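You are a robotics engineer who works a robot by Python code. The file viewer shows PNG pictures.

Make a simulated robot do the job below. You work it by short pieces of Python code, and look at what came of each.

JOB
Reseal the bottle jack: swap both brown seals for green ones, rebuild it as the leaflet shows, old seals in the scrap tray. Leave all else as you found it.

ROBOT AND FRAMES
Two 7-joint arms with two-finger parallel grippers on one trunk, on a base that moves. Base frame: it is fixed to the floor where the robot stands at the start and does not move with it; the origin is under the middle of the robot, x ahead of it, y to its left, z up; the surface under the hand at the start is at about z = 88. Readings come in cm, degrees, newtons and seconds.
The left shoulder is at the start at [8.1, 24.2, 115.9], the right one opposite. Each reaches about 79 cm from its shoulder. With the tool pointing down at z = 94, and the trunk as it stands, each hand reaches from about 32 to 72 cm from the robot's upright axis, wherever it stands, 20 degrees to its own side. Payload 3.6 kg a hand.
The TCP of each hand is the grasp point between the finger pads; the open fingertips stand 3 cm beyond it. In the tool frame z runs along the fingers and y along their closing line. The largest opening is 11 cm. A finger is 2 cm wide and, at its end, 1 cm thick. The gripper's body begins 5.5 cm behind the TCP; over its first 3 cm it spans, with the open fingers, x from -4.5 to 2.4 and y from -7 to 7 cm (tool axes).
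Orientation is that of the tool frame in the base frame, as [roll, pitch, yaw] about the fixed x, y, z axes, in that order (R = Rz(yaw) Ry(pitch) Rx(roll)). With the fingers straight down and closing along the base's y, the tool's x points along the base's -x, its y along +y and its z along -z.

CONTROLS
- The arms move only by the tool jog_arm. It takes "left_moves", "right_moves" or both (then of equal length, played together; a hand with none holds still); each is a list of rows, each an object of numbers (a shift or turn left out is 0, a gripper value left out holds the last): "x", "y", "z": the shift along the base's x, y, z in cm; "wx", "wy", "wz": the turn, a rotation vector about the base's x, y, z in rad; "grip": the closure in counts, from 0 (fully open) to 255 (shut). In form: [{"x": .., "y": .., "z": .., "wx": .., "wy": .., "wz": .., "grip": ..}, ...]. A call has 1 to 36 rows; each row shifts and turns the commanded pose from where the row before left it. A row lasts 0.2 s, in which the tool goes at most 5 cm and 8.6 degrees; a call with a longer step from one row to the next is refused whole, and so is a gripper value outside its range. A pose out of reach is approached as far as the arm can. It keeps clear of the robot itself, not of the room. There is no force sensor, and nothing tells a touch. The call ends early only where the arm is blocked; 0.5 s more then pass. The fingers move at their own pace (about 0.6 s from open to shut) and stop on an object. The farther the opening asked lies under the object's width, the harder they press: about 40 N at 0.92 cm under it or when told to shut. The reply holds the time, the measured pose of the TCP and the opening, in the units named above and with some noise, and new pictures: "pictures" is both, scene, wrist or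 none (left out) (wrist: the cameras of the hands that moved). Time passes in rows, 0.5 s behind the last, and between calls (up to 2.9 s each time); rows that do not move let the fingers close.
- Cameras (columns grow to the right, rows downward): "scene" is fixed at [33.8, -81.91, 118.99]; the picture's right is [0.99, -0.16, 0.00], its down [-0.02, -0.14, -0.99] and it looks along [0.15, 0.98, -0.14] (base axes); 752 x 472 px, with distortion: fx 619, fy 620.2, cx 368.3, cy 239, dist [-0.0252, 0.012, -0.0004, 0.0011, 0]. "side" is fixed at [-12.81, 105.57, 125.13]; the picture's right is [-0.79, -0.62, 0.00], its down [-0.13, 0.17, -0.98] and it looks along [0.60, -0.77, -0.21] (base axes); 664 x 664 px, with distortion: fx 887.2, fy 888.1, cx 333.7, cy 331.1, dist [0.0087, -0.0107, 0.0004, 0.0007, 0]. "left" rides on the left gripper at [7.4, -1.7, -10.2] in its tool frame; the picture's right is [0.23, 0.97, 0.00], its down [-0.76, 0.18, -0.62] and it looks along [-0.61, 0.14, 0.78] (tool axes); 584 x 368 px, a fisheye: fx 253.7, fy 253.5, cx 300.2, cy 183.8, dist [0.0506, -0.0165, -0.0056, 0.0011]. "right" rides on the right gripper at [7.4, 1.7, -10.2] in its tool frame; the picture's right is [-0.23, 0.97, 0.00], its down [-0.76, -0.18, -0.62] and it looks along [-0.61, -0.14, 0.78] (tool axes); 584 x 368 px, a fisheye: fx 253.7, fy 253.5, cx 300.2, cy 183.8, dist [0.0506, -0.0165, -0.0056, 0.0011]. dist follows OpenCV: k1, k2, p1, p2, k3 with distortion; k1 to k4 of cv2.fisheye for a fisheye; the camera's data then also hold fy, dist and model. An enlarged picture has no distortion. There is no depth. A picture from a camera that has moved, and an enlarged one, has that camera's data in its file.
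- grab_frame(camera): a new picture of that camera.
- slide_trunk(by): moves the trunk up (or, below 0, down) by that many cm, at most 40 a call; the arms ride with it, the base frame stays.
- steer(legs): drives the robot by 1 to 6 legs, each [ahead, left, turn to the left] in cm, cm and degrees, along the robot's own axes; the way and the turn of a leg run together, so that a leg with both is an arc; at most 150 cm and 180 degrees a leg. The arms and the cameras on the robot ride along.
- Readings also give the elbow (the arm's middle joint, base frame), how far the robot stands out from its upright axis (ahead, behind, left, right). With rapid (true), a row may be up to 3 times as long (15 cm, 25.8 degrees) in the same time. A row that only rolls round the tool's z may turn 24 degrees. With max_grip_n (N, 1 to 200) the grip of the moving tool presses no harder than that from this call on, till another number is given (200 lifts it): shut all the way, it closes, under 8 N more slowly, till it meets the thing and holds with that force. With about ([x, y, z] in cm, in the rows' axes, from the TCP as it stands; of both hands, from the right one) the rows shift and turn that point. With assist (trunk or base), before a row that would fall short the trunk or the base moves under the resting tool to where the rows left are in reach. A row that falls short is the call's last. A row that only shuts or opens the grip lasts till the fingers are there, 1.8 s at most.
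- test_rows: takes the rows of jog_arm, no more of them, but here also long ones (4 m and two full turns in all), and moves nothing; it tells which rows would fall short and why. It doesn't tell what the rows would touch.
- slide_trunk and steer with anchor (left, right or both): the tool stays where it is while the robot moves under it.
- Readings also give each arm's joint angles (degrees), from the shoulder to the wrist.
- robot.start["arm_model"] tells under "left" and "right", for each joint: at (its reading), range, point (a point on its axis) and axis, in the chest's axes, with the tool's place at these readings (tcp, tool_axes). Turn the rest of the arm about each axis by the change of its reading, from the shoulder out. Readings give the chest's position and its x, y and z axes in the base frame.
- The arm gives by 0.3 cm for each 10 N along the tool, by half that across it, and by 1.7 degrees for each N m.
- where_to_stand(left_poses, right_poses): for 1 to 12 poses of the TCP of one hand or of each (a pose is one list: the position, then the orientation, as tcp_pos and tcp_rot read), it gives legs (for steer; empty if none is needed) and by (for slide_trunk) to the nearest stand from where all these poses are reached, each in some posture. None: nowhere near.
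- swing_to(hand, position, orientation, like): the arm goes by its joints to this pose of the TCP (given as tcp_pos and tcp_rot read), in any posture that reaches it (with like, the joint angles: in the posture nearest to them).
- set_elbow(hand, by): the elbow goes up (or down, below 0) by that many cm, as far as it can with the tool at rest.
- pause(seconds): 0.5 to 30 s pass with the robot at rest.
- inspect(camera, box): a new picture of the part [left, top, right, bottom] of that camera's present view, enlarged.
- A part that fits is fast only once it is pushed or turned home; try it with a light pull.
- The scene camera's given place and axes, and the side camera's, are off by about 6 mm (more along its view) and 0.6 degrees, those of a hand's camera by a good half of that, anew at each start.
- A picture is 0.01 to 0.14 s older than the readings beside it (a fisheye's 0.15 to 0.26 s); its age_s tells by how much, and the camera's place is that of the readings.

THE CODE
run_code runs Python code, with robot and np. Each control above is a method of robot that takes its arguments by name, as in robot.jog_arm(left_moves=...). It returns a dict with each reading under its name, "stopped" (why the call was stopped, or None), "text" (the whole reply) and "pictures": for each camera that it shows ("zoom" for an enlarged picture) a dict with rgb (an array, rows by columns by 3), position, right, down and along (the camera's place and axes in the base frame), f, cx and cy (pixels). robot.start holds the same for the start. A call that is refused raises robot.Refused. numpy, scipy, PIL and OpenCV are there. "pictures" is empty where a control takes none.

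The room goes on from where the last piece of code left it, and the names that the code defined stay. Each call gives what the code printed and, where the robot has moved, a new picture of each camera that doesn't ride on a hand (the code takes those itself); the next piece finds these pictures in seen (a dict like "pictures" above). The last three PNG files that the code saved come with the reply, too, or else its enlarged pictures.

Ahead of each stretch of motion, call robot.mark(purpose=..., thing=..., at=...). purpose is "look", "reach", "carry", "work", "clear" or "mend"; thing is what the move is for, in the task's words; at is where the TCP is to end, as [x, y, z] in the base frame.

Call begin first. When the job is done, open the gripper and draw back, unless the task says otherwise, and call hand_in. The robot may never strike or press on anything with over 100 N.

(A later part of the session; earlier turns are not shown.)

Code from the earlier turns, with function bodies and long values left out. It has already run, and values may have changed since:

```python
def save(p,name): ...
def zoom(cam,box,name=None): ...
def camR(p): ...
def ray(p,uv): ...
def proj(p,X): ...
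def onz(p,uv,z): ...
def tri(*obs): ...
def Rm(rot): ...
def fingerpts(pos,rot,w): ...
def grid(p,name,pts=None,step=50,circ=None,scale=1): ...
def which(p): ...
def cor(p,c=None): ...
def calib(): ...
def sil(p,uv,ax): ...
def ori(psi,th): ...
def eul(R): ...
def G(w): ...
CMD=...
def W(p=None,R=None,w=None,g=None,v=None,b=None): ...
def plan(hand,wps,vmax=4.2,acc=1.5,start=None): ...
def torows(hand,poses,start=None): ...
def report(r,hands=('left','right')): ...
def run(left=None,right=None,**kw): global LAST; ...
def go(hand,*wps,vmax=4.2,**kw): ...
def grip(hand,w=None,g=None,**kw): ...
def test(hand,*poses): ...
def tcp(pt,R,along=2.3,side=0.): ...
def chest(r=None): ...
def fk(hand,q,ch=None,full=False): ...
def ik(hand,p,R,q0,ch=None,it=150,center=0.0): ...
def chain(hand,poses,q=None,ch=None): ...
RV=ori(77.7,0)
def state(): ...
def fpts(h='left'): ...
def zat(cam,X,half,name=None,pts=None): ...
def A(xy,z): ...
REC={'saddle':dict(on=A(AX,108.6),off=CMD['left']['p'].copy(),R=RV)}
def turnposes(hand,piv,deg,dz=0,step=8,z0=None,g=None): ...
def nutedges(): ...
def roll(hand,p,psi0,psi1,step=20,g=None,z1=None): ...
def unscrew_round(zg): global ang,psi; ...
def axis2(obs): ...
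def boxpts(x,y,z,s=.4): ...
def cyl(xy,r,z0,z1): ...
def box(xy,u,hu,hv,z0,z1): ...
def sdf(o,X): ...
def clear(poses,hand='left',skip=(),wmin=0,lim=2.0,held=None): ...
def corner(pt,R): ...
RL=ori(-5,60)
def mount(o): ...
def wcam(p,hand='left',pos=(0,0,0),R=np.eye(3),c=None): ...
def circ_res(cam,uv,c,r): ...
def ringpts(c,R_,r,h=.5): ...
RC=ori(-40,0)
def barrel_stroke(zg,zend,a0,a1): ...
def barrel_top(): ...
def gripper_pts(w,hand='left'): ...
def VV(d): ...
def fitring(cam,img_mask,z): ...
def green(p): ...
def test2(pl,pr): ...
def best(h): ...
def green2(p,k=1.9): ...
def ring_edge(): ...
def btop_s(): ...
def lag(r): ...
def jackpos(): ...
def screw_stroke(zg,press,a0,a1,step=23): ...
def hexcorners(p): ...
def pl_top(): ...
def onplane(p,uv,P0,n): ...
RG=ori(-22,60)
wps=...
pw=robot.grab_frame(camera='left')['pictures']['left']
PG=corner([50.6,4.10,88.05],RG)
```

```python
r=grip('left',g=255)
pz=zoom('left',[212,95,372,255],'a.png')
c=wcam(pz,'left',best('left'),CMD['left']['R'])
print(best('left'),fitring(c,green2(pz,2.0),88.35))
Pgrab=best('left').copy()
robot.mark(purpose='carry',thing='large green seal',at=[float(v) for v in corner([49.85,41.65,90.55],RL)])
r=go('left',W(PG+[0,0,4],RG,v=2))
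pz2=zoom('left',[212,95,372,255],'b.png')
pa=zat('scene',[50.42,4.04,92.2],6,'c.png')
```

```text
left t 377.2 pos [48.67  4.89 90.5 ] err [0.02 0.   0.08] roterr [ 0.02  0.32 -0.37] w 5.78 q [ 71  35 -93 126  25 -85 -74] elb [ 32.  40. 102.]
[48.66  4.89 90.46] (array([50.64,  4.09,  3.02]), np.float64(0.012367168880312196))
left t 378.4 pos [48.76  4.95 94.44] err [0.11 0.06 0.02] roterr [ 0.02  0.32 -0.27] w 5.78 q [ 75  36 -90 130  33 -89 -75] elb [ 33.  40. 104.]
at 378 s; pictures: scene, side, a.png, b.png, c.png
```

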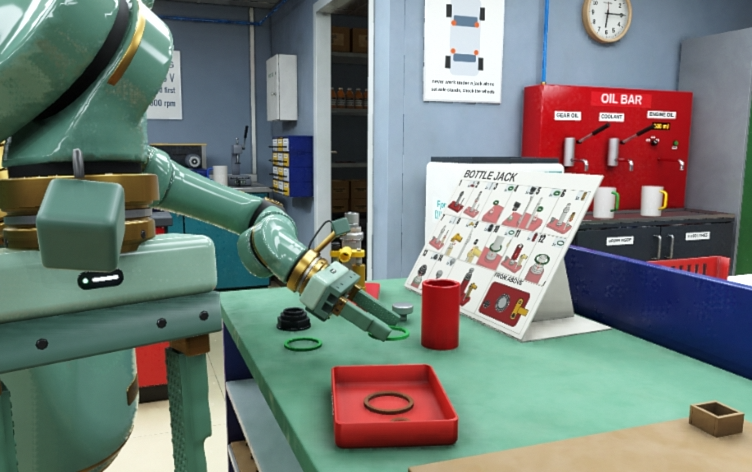

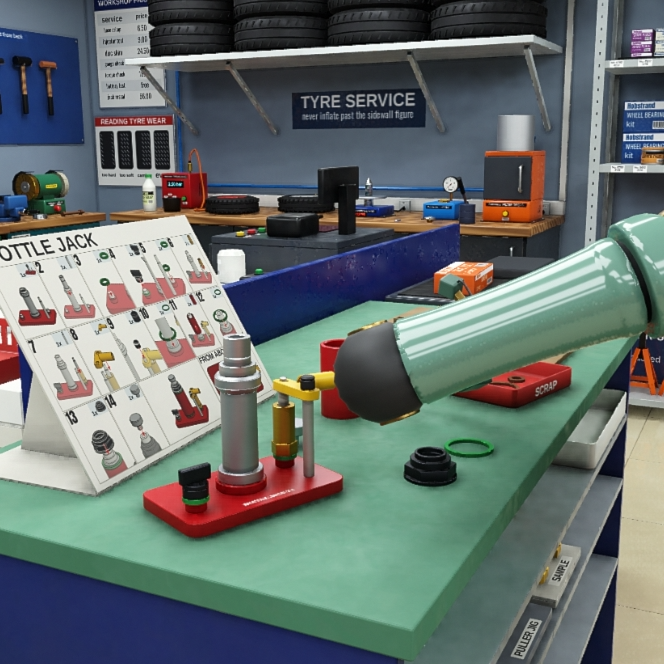

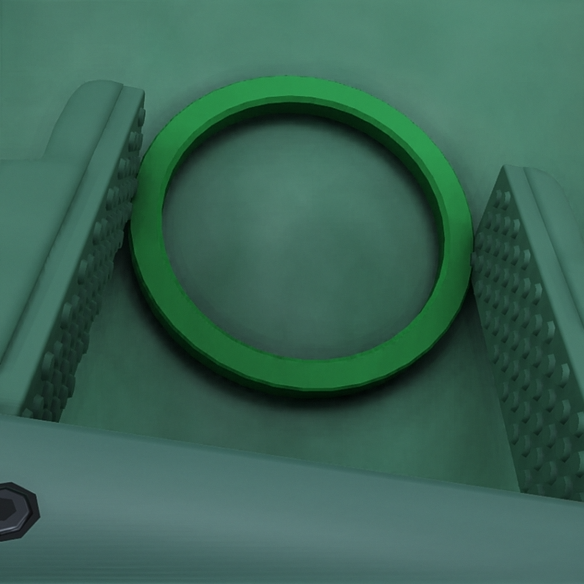

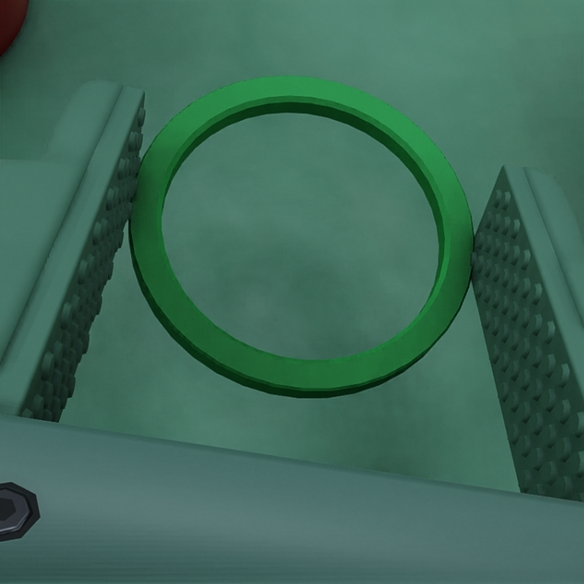

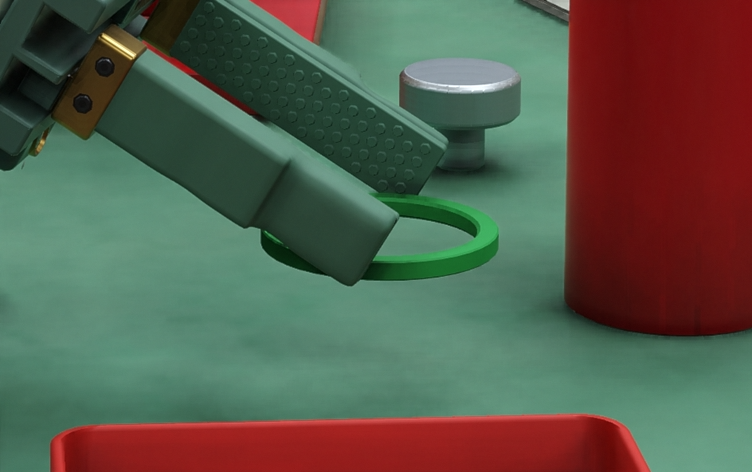

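```python
Rg=CMD['left']['R']
held=(ringpts(np.array([50.62,4.09,87.92]),3.0,3.0) if False else None)
# ring in tool frame
cen=np.array([50.62,4.09,87.92]); 
pts=np.array([cen+[3*np.cos(a),3*np.sin(a),h] for h in (0,.5) for a in np.linspace(0,2*np.pi,30)])
heldL=(pts-Pgrab)@RG
cenL=(cen-Pgrab)@RG
print(cenL)
def tcp_for(c,R): return np.array(c)-R@cenL
PA=tcp_for([49.85,41.65,107.3],RL); print(PA)
wps=[W([50,9,102],ori(-20,55)),W([53,22,109.5],ori(-14,47)),W([51.5,35,111],ori(-8,53)),W(PA+[0.3,-0.8,0.6],ori(-5,59)),W(PA,RL)]
ps=plan('left',wps); print(len(ps))
clear(ps,'left',held=heldL,wmin=5.8)
test('left',*[(p[0],p[1]) for p in ps]);
```

```text
[-1.14  0.01  3.1 ]
[ 47.74  41.84 109.84]
14
clearance 14 rows []
every row is in reach
at 378 s; pictures: scene, side
```

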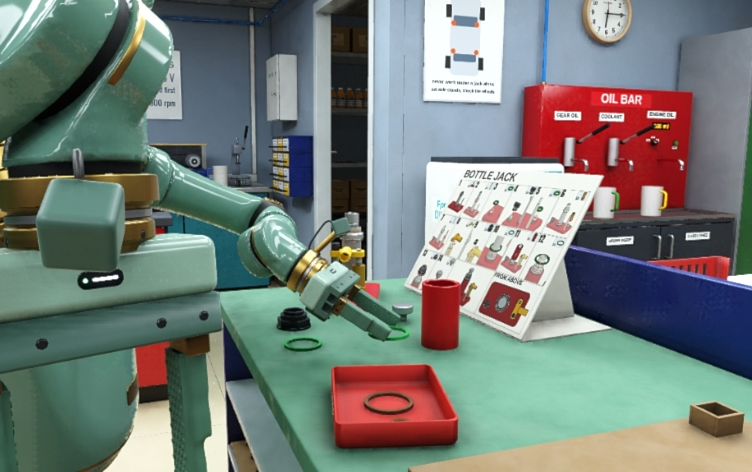

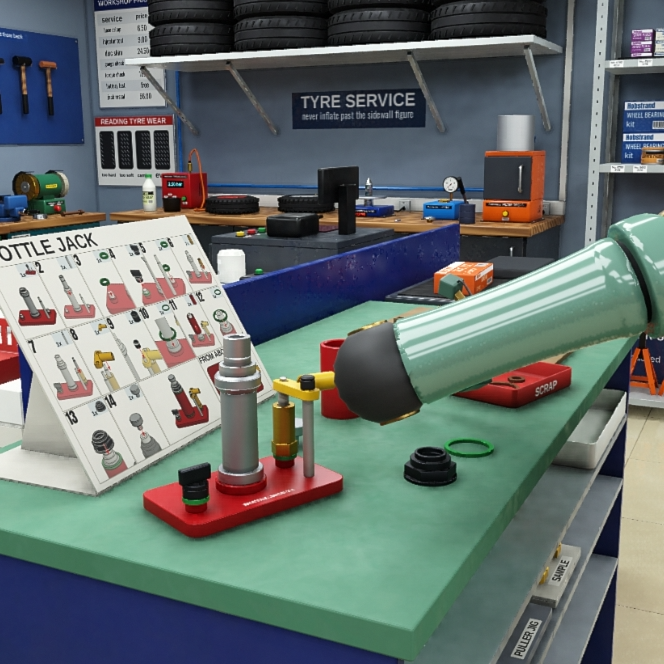

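```python
PSEAT=tcp_for([49.85,41.65,90.47],RL)
ps=plan('left',[W(PSEAT,RL)],start=dict(p=PA,R=RL,g=255))
clear(ps,'left',wmin=5.8,skip=('column',))
robot.mark(purpose='carry',thing='large green seal',at=[float(v) for v in PSEAT])
PB=tcp_for([49.85,41.65,104.2],RL)
r=go('left',*wps)
pb=zat('side',[49.85,41.65,105.5],5,'b.png')
pa=zat('scene',[49.85,41.65,105.5],5,'a.png')
pz=zoom('left',[212,95,372,255],'c.png')
```

```text
clearance 7 rows [(0.83, ('finger', 'valve'), 5.5), (1.04, ('finger', 'base'), 6), (1.34, ('body', 'yoke'), 5.5), (1.39, ('finger', 'yoke'), 4), (1.62, ('finger', 'cap'), 2.5), (1.82, ('finger', 'post'), 3.5), (1.83, ('body', 'cap'), 4), (1.89, ('finger', 'barrel'), 6)]
left t 381.7 pos [ 47.77  41.69 110.07] err [ 0.03 -0.15  0.23] roterr [-0.14  0.11  0.14] w 5.78 q [  90  101  -73  131   76  -50 -127] elb [  5.  55. 117.]
at 382 s; pictures: scene, side, b.png, a.png, c.png
```

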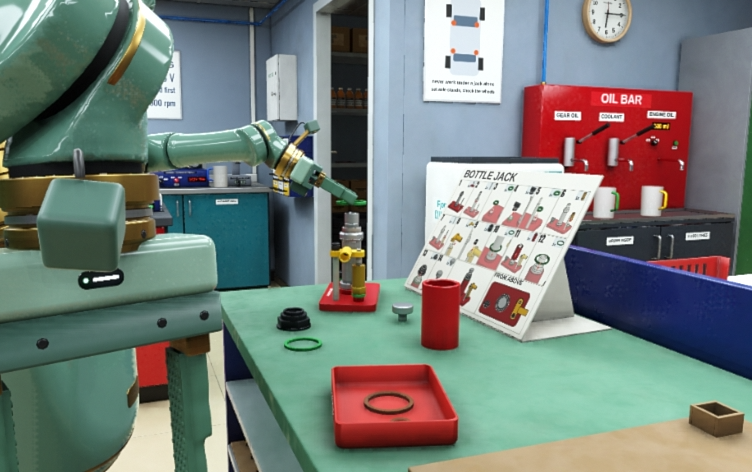

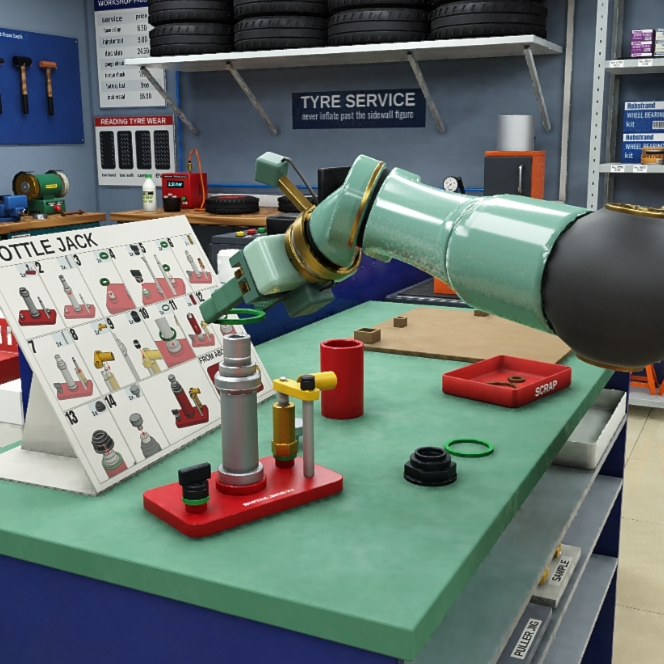

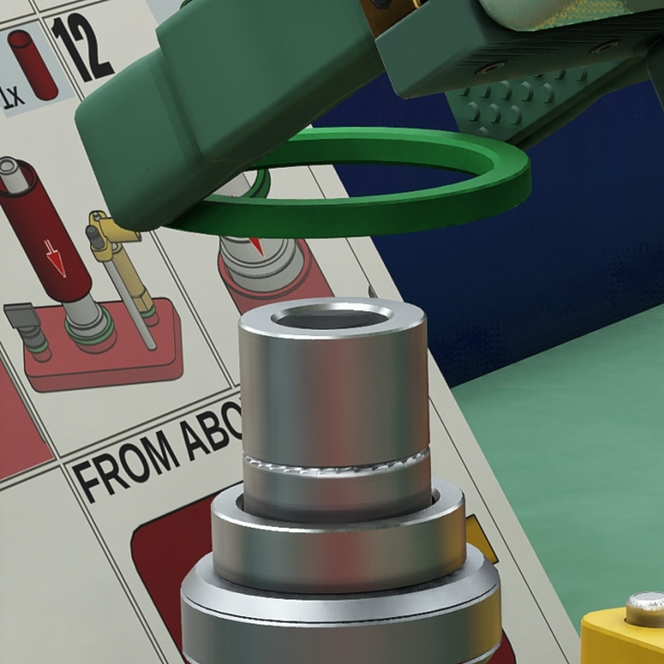

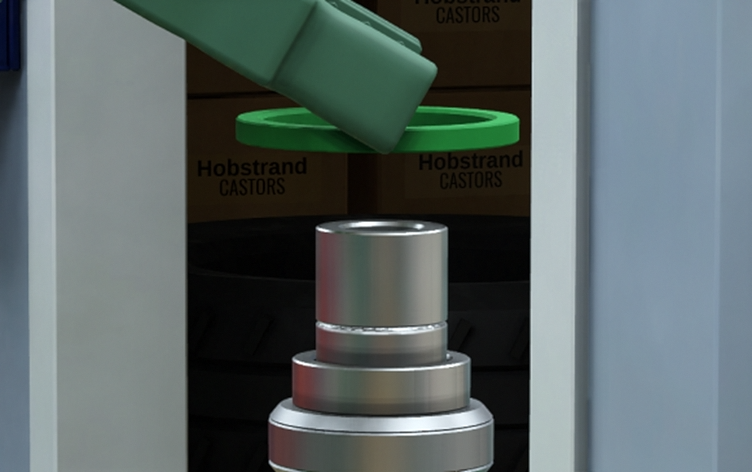

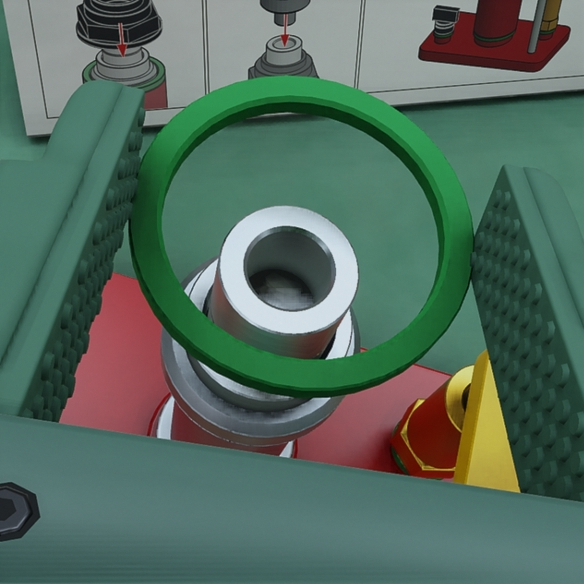

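```python
off=np.array([0.07,-0.12,0])
r=go('left',W(tcp_for([49.85,41.65,102.1],RL)+off,RL,v=2.5))
print(best('left'),CMD['left']['p'])
pb=zat('side',[49.85,41.65,101.5],4,'b.png')
pa=zat('scene',[49.85,41.65,101.5],4,'a.png')
pz=zoom('left',[212,95,372,255],'c.png')
```

```text
left t 382.8 pos [ 48.02  41.67 104.7 ] err [ 0.21 -0.05  0.06] roterr [-0.14  0.11  0.14] w 5.78 q [  86  101  -81  132   58  -41 -120] elb [  5.  55. 117.]
[ 47.92  41.7  104.67] [ 47.81  41.72 104.64]
at 383 s; pictures: scene, side, b.png, a.png, c.png
```

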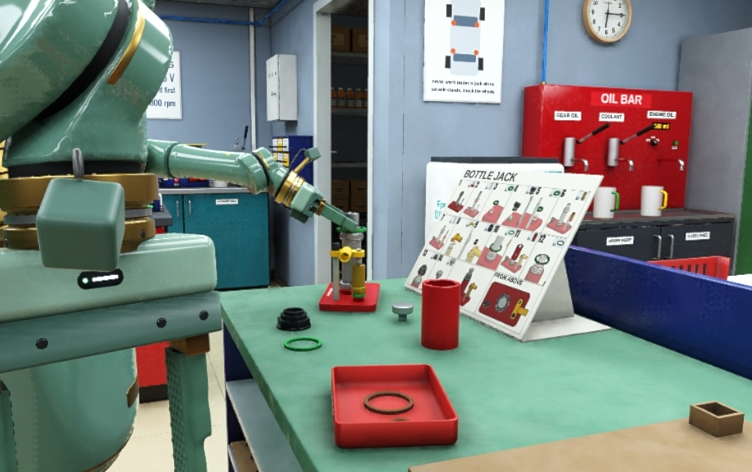

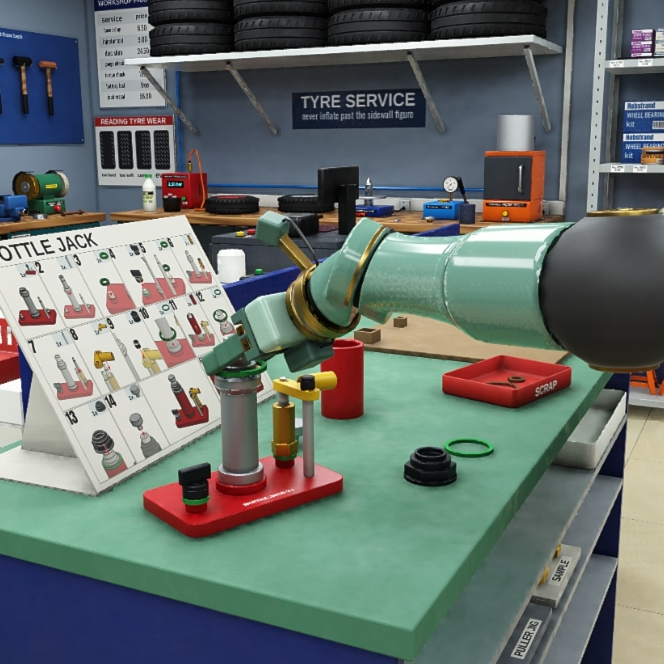

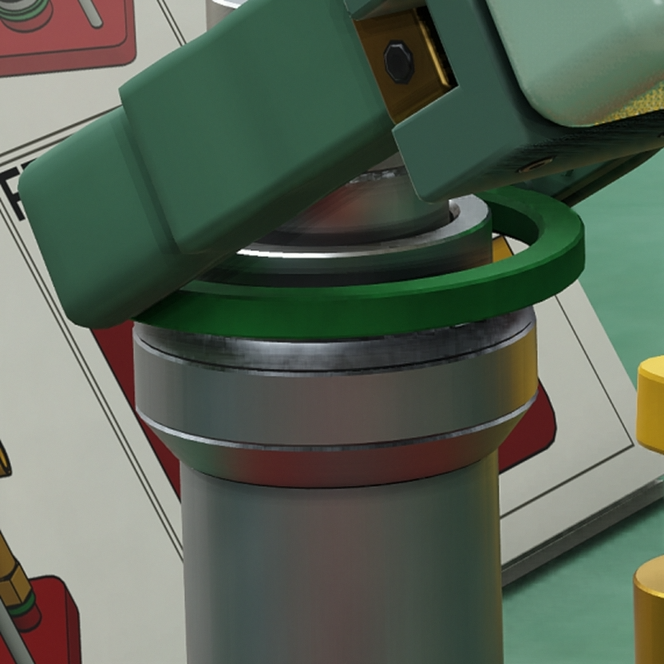

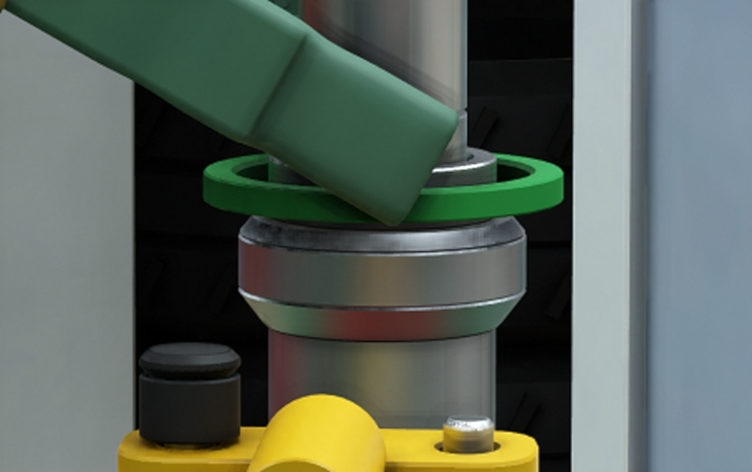

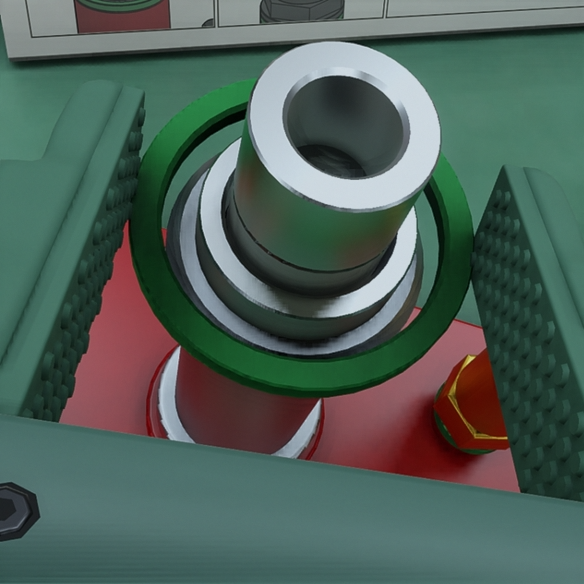

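```python
r=go('left',W(tcp_for([49.85,41.65,99.5],RL)+off,RL,v=0.8),W(tcp_for([49.85,41.65,92.3],RL)+off,RL,v=2.5))
print(best('left'),CMD['left']['p'],jackpos())
pb=zat('side',[49.85,41.65,92],4.5,'b.png')
pa=zat('scene',[49.85,41.65,92],4.5,'a.png')
pz=zoom('left',[212,95,372,255],'c.png')
```

```text
left t 384.9 pos [47.69 41.75 94.98] err [-0.12  0.03  0.14] roterr [-0.14  0.11  0.14] w 5.78 q [ 82  96 -97 127  20 -32 -95] elb [  8.  55. 115.]
[47.75 41.74 94.91] [47.81 41.72 94.84] (120, 51)
at 385 s; pictures: scene, side, b.png, a.png, c.png
```

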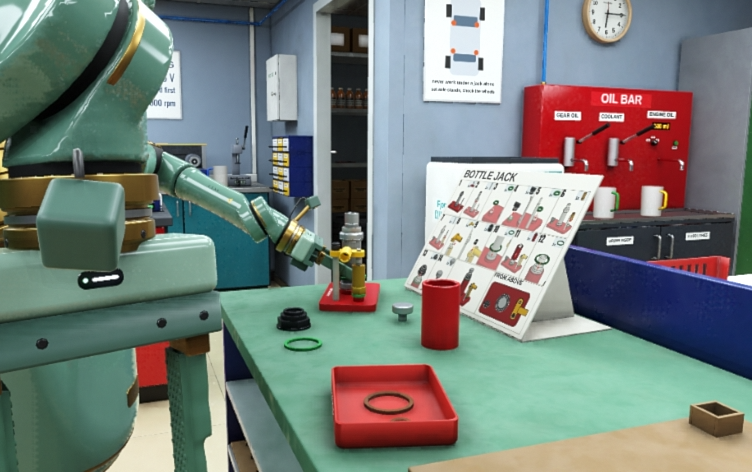

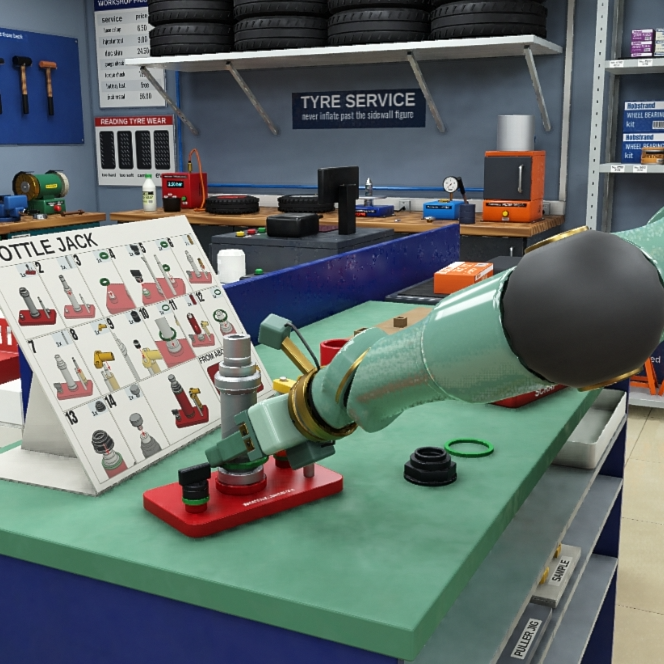

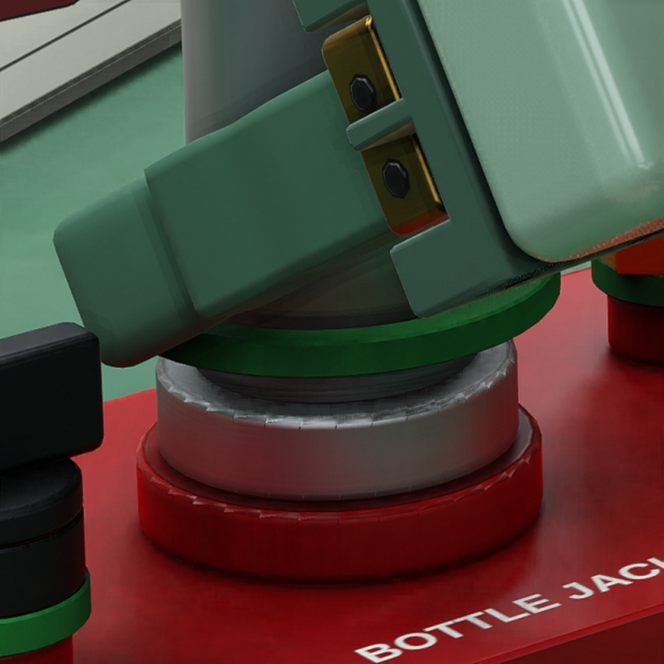

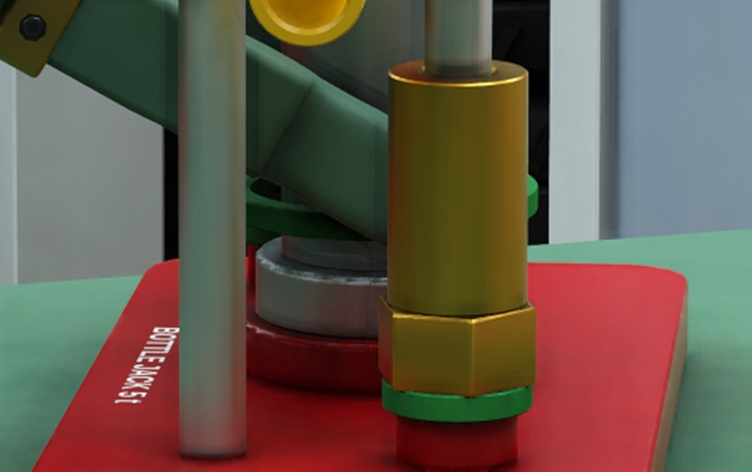

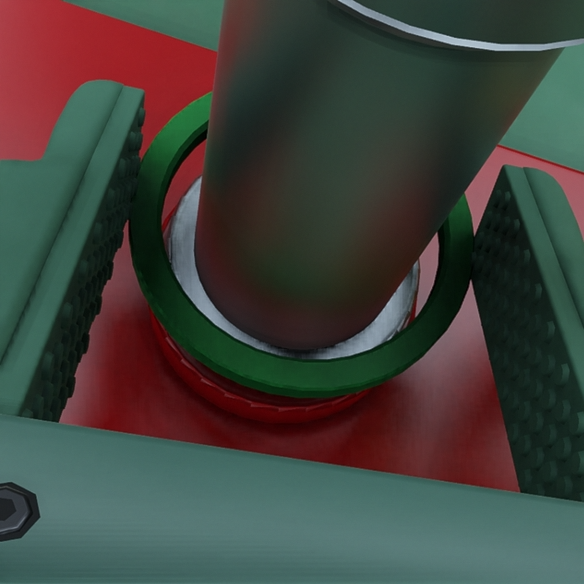

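```python
off=np.array([0.14,-0.18,0])
robot.mark(purpose='work',thing='large green seal',at=[float(v) for v in tcp_for([49.85,41.65,90.47],RL)+off])
r=go('left',W(tcp_for([49.85,41.65,91.9],RL)+off,RL,v=0.5),W(tcp_for([49.85,41.65,90.25],RL)+off,RL,v=0.5))
print(best('left'),CMD['left']['p'],jackpos())
pb=zat('side',[49.85,41.65,92],4.5,'b.png')
pa=zat('scene',[49.85,41.65,92],4.5,'a.png')
pz=zoom('left',[212,95,372,255],'c.png')
```

```text
left t 386.3 pos [47.93 41.61 92.89] err [ 0.05 -0.05  0.1 ] roterr [-0.01 -0.1  -0.  ] w 5.78 q [  81   94 -100  126   11  -31  -88] elb [  9.  55. 115.]
[47.91 41.64 92.84] [47.88 41.66 92.79] (119, 51)
at 386 s; pictures: scene, side, b.png, a.png, c.png
```

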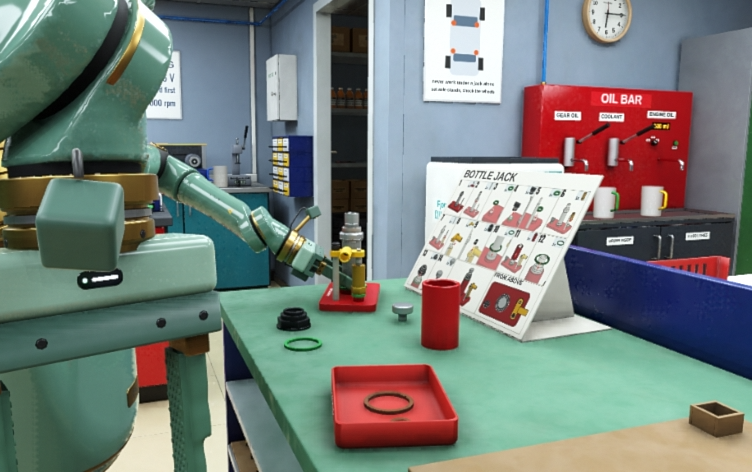

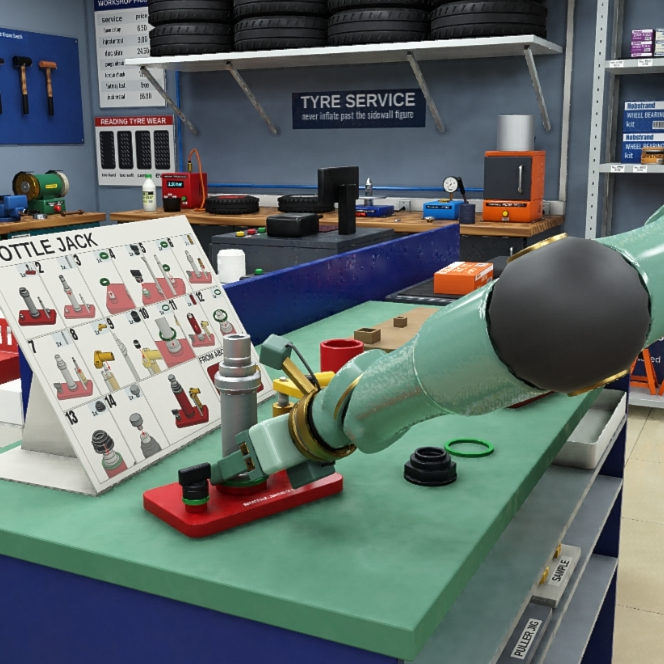

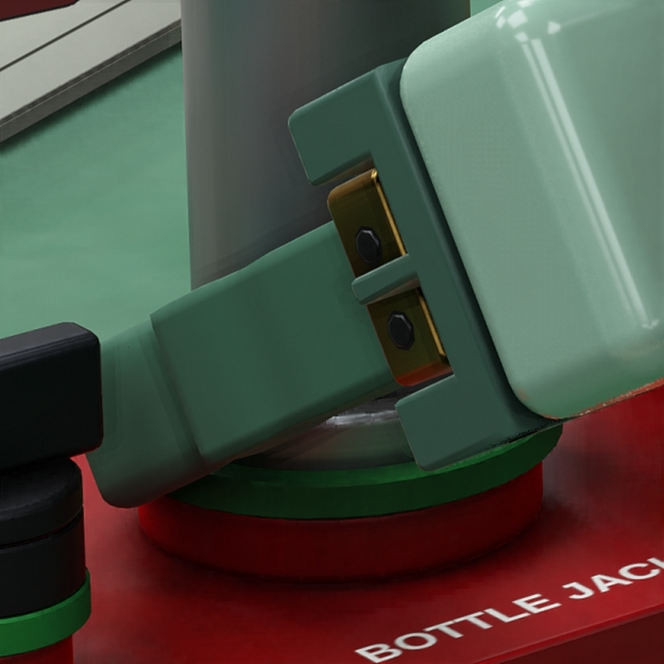

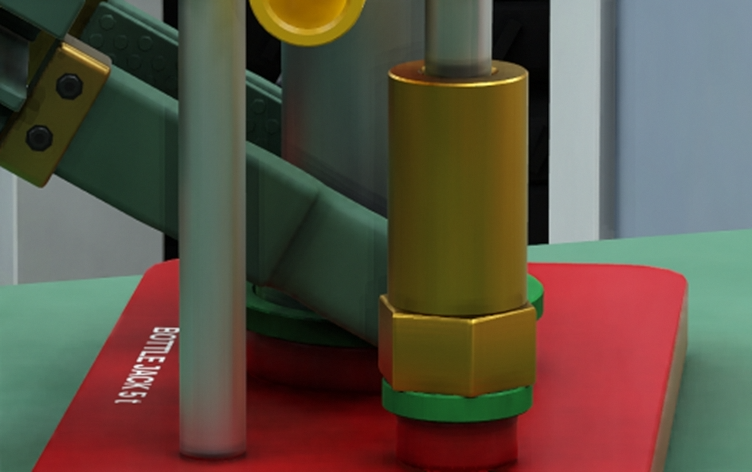

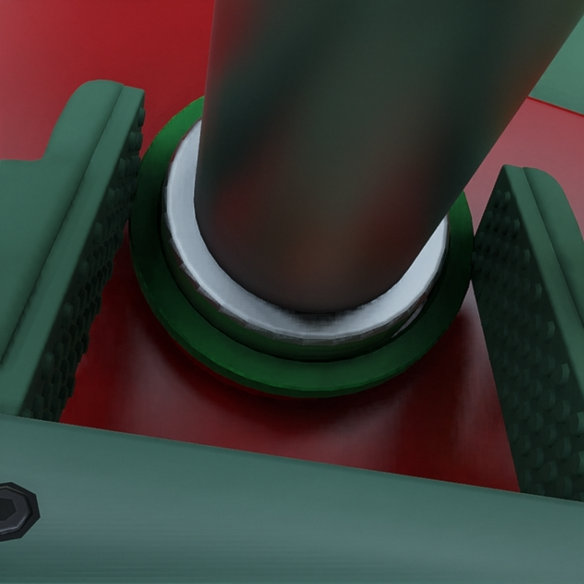

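```python
r=go('left',W(tcp_for([49.85,41.65,89.95],RL)+off,RL,v=0.3))
print(best('left'),CMD['left']['p'],jackpos())
pb=zat('side',[49.85,41.65,92],4.5,'b.png')
pa=zat('scene',[49.85,41.65,92],4.5,'a.png')
pz=zoom('left',[212,95,372,255],'c.png')
```

```text
left t 386.9 pos [47.91 41.6  92.87] err [ 0.03 -0.06  0.38] roterr [ 0.1  -0.51  0.06] w 5.78 q [  81   94 -100  125    9  -31  -86] elb [  9.  55. 115.]
[47.9  41.63 92.68] [47.88 41.66 92.49] (119, 51)
at 387 s; pictures: scene, side, b.png, a.png, c.png
```

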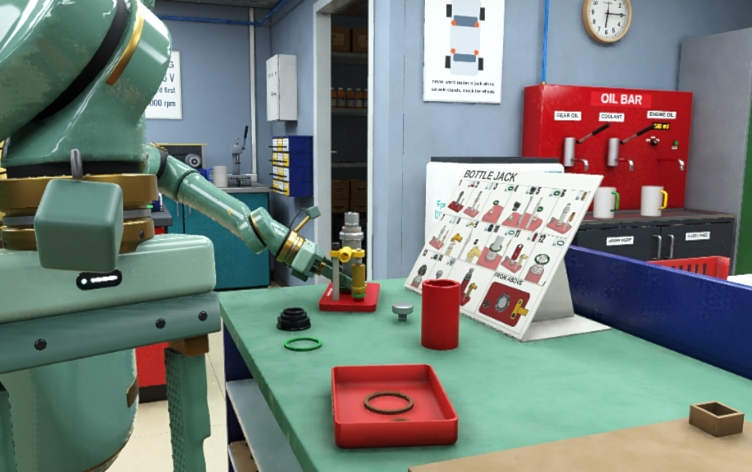

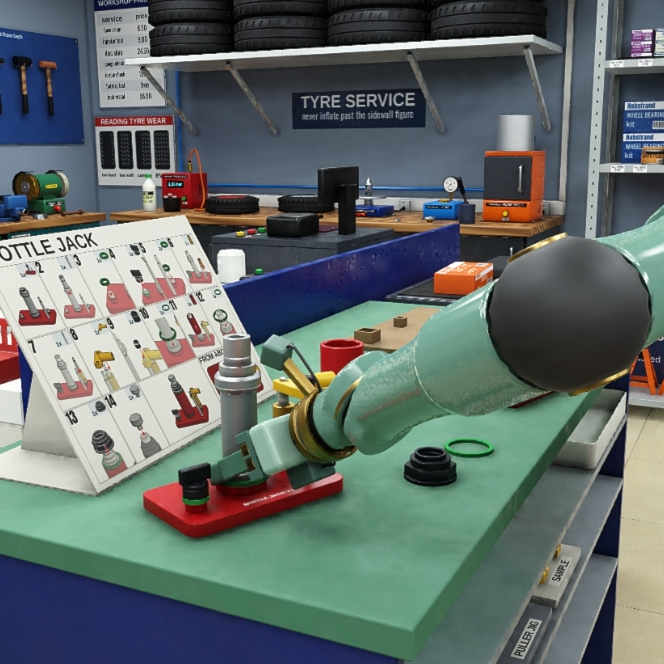

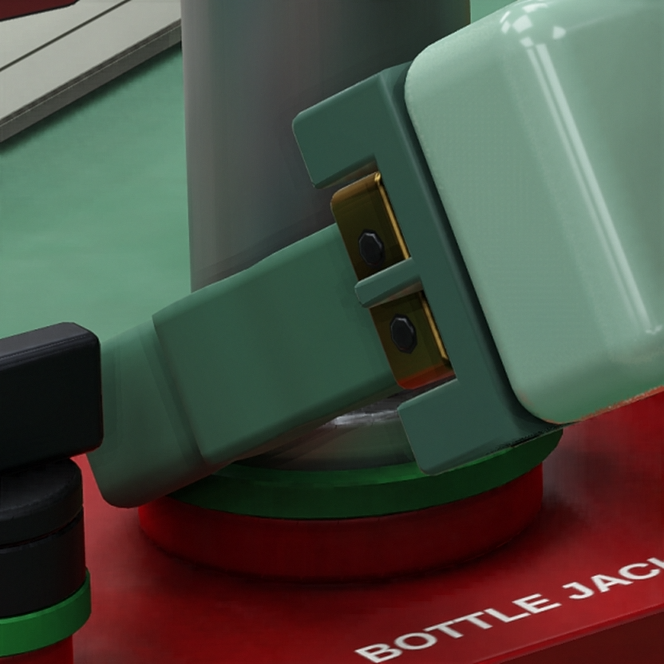

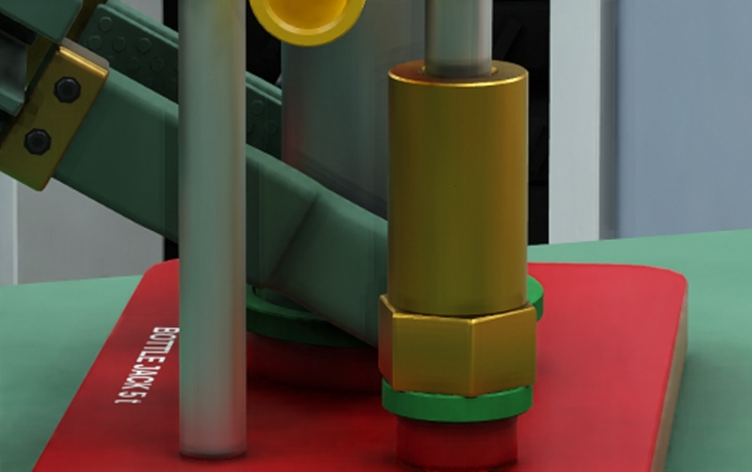

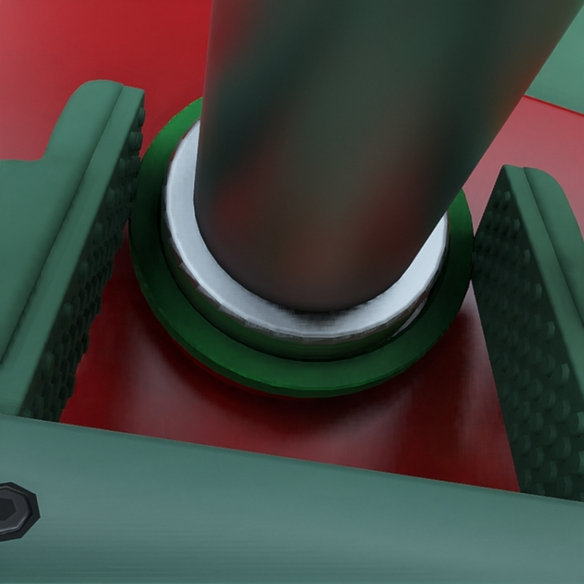

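```python
print(REC['res'],REC['topseal'],REC['nut'],REC['saddle'])
P0=np.array([47.88,41.66,92.85])
wps=[W([46.8,41.75,95.0],RL,w=6.7),W([45,41.85,103],ori(-3,48),w=7.0),W([47,39,111.5],ori(18,28),w=7.5),W([55.5,23,110],ori(58,8),w=7.5),W([60.0,11.6,105],RV,w=7.5),W([60.05,10.9,102.3],RV,w=7.5)]
ps=plan('left',wps,start=dict(p=P0,R=RL,g=G(6.7))); print(len(ps))
clear(ps,'left')
test('left',*[(p[0],p[1]) for p in ps]);
pa=zat('scene',[60.05,10.9,93],7,'a.png')
```

```text
{'on': array([ 49.82,  41.73, 101.8 ]), 'R': array([[ 0.21,  0.98,  0.  ],
       [ 0.98, -0.21,  0.  ],
       [ 0.  ,  0.  , -1.  ]]), 'off': array([60.  , 11.  , 98.85])} {'on': array([ 49.76,  41.73, 104.1 ]), 'R': array([[ 0.21,  0.98,  0.  ],
       [ 0.98, -0.21,  0.  ],
       [ 0.  ,  0.  , -1.  ]]), 'off': array([38.5 , 13.5 , 91.12])} {'off': array([37.5, 24. , 91.9]), 'R': array([[-0.17,  0.98, -0.  ],
       [ 0.98,  0.17,  0.  ],
       [ 0.  ,  0.  , -1.  ]])} {'on': array([ 49.8,  41.6, 108.6]), 'off': array([57.  , 25.  , 92.35]), 'R': array([[ 0.21,  0.98,  0.  ],
       [ 0.98, -0.21,  0.  ],
       [ 0.  ,  0.  , -1.  ]])}
19
clearance 19 rows [(0.62, ('finger', 'valve'), 0), (0.63, ('finger', 'yoke'), 2), (0.75, ('finger', 'column'), 0), (0.88, ('finger', 'cap'), 2), (1.13, ('finger', 'post'), 1.5), (1.34, ('finger', 'barrel'), 0), (1.38, ('finger', 'res'), 18), (1.59, ('body', 'yoke'), 0), (1.74, ('finger', 'base'), 0), (1.76, ('finger', 'stub'), 0)]
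every row is in reach
at 387 s; pictures: scene, side, a.png
```

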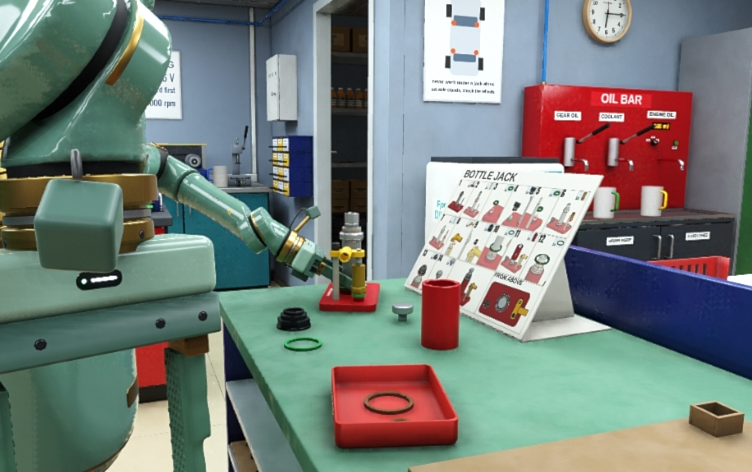

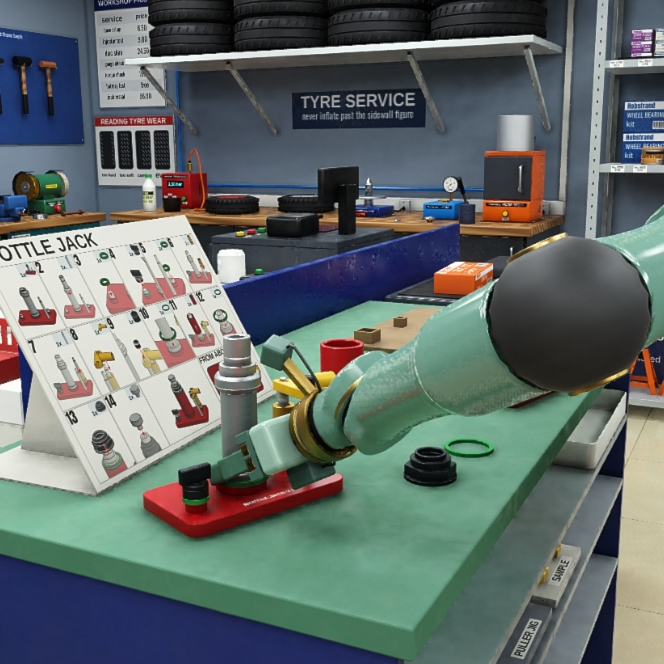

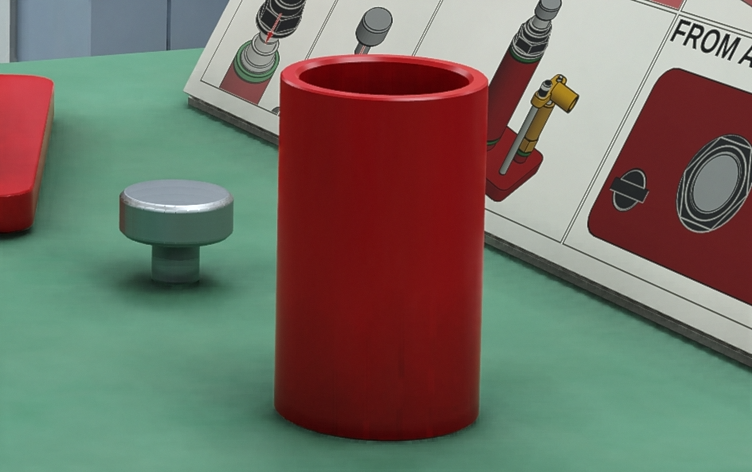

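```python
wps=[W([47.3,41.75,95.0],RL,w=6.6),W([45.6,42.2,104],ori(-4,52),w=6.6),W([47,39,112],ori(18,28),w=7.5),W([55.5,23,110],ori(58,8),w=7.5),W([60.0,11.6,105],RV,w=7.5),W([60.05,10.9,102.0],RV,w=7.5)]
ps=plan('left',wps,start=dict(p=P0,R=RL,g=G(6.6))); print(len(ps))
clear(ps,'left')
robot.mark(purpose='clear',thing='large green seal',at=[45.6,42.2,104])
r=go('left',W(P0,RL,w=6.6))
robot.mark(purpose='reach',thing='reservoir',at=[60.05,10.9,98.8])
r=go('left',*wps)
pb=zat('side',[49.85,41.65,92],4.5,'b.png')
pa=zat('scene',[60.05,10.9,98],7,'a.png')
pw=robot.grab_frame(camera='left')['pictures']['left']; save(pw,'c.png')
print(jackpos())
```

```text
19
clearance 19 rows [(0.64, ('finger', 'valve'), 0), (0.73, ('finger', 'column'), 0), (0.9, ('finger', 'yoke'), 1), (1.13, ('finger', 'res'), 18), (1.2, ('finger', 'cap'), 1.5), (1.27, ('finger', 'post'), 0), (1.38, ('finger', 'barrel'), 0), (1.44, ('body', 'yoke'), 0), (1.78, ('finger', 'stub'), 0), (1.87, ('finger', 'base'), 0)]
left t 387.6 pos [47.88 41.75 92.93] err [0.   0.09 0.08] roterr [-0.29  0.12  0.08] w 6.58 q [  81   94 -100  125   11  -31  -88] elb [  9.  55. 115.]
left t 392.0 pos [ 59.94  10.96 102.09] err [-0.11  0.06  0.09] roterr [ 0.22  0.05 -0.1 ] w 7.5 q [ 104   17  -85   65  131 -120  -13] elb [ 39.  30. 118.]
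(120, 51)
at 392 s; pictures: scene, side, b.png, a.png, c.png
```

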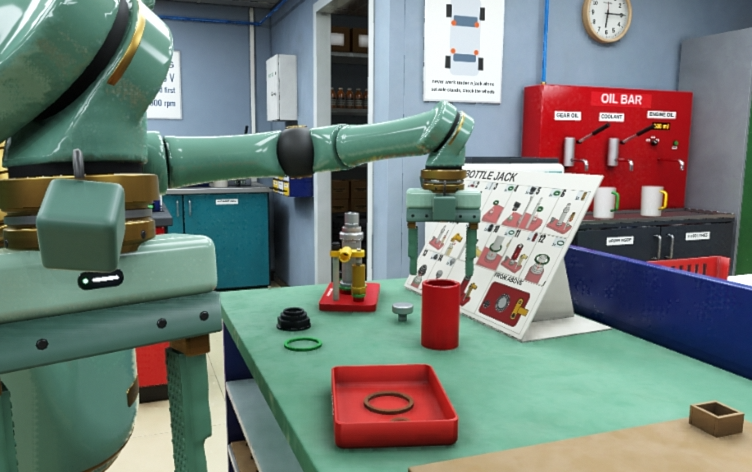

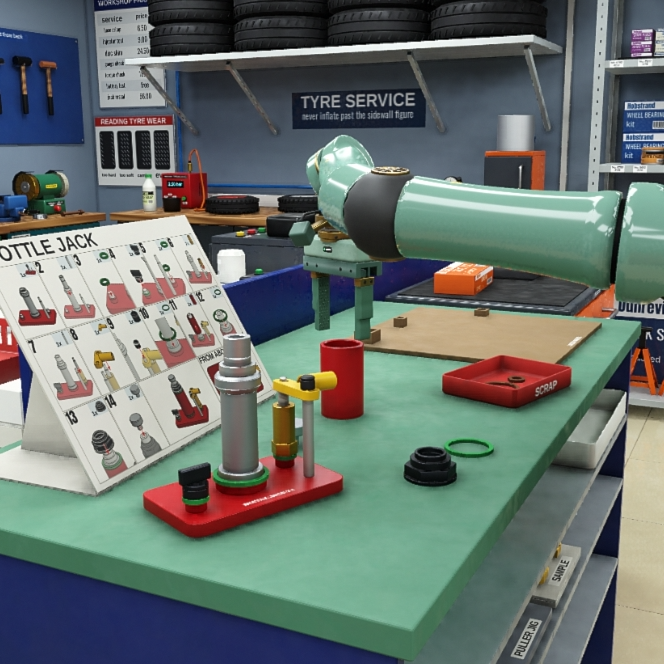

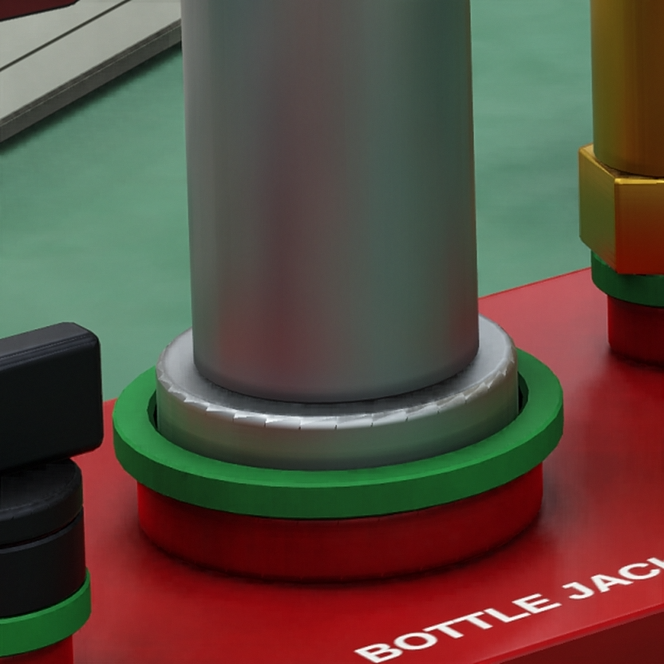

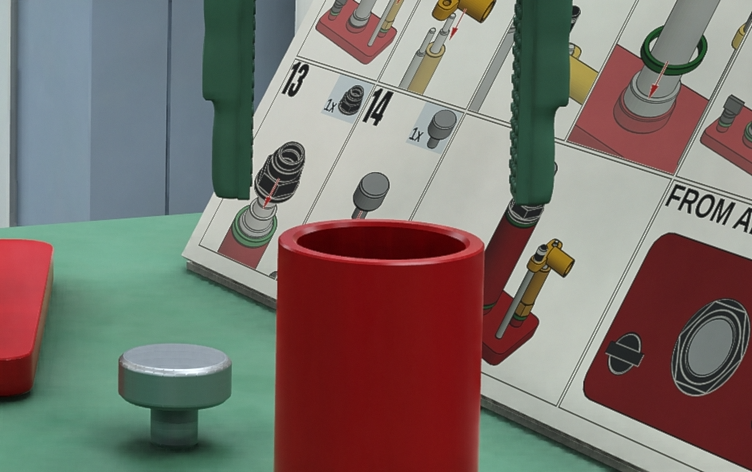

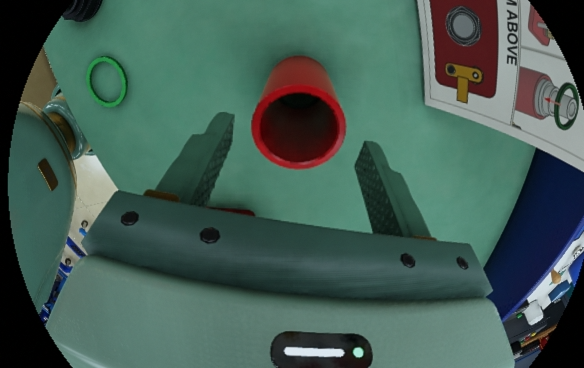

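```python
pb=zat('side',[60.05,10.9,98],6,'b.png')
pz=zoom('left',[230,50,370,190],'c.png')
```

```text
at 392 s; pictures: b.png, c.png
```

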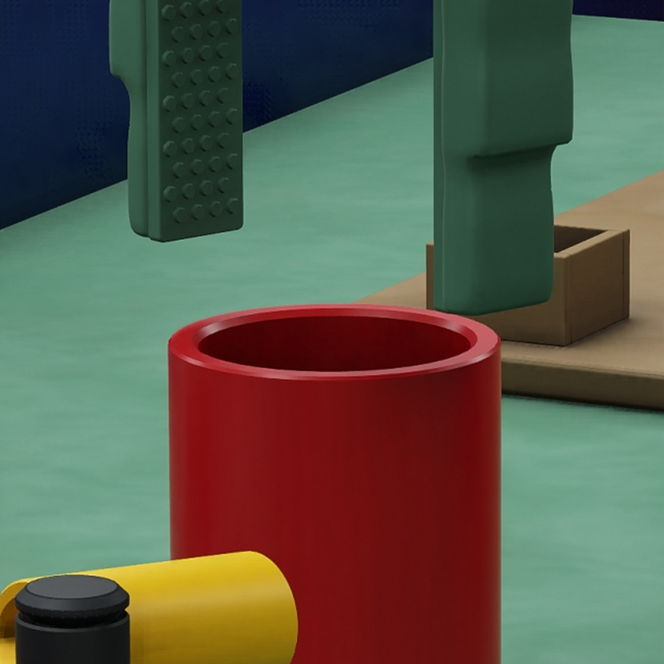

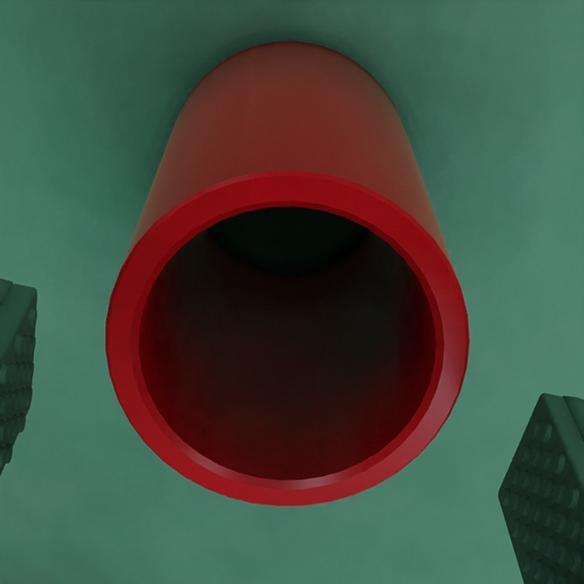

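```python
robot.mark(purpose='reach',thing='reservoir',at=[60.05,10.9,98.75])
r=go('left',W([60.05,10.9,98.75],RV,w=7.2,v=2))
r=grip('left',g=255)
Pgrab=best('left').copy(); print(Pgrab)
pts=np.array([np.array([60.03,10.92,87.92])+[3*np.cos(a),3*np.sin(a),h] for h in (0,3,6,10) for a in np.linspace(0,2*np.pi,24)])
heldR=(pts-Pgrab)@RV
wps=[W([59.8,11.6,103],RV),W([56,23,114],RV),W([51.5,36,118.7],RV),W([49.85,41.3,118.3],RV),W([49.85,41.65,117.3],RV)]
ps=plan('left',wps); print(len(ps))
clear(ps,'left',held=heldR,skip=('res',),wmin=5.8)
test('left',*[(p[0],p[1]) for p in ps]);
```

```text
left t 393.1 pos [60.09 10.81 98.81] err [ 0.04 -0.09  0.06] roterr [0.02 0.1  0.3 ] w 7.19 q [ 100   17  -85   66  127 -116  -14] elb [ 39.  31. 116.]
left t 394.6 pos [59.96 10.85 98.84] err [-0.09 -0.05  0.09] roterr [ 0.08 -0.12 -0.2 ] w 5.94 q [ 100   17  -85   66  126 -116  -15] elb [ 39.  31. 116.]
[60.   10.88 98.8 ]
13
clearance 13 rows [(0.84, ('held', 'table'), 0), (1.61, ('held', 'column'), 10.5)]
every row is in reach
at 395 s; pictures: scene, side
```

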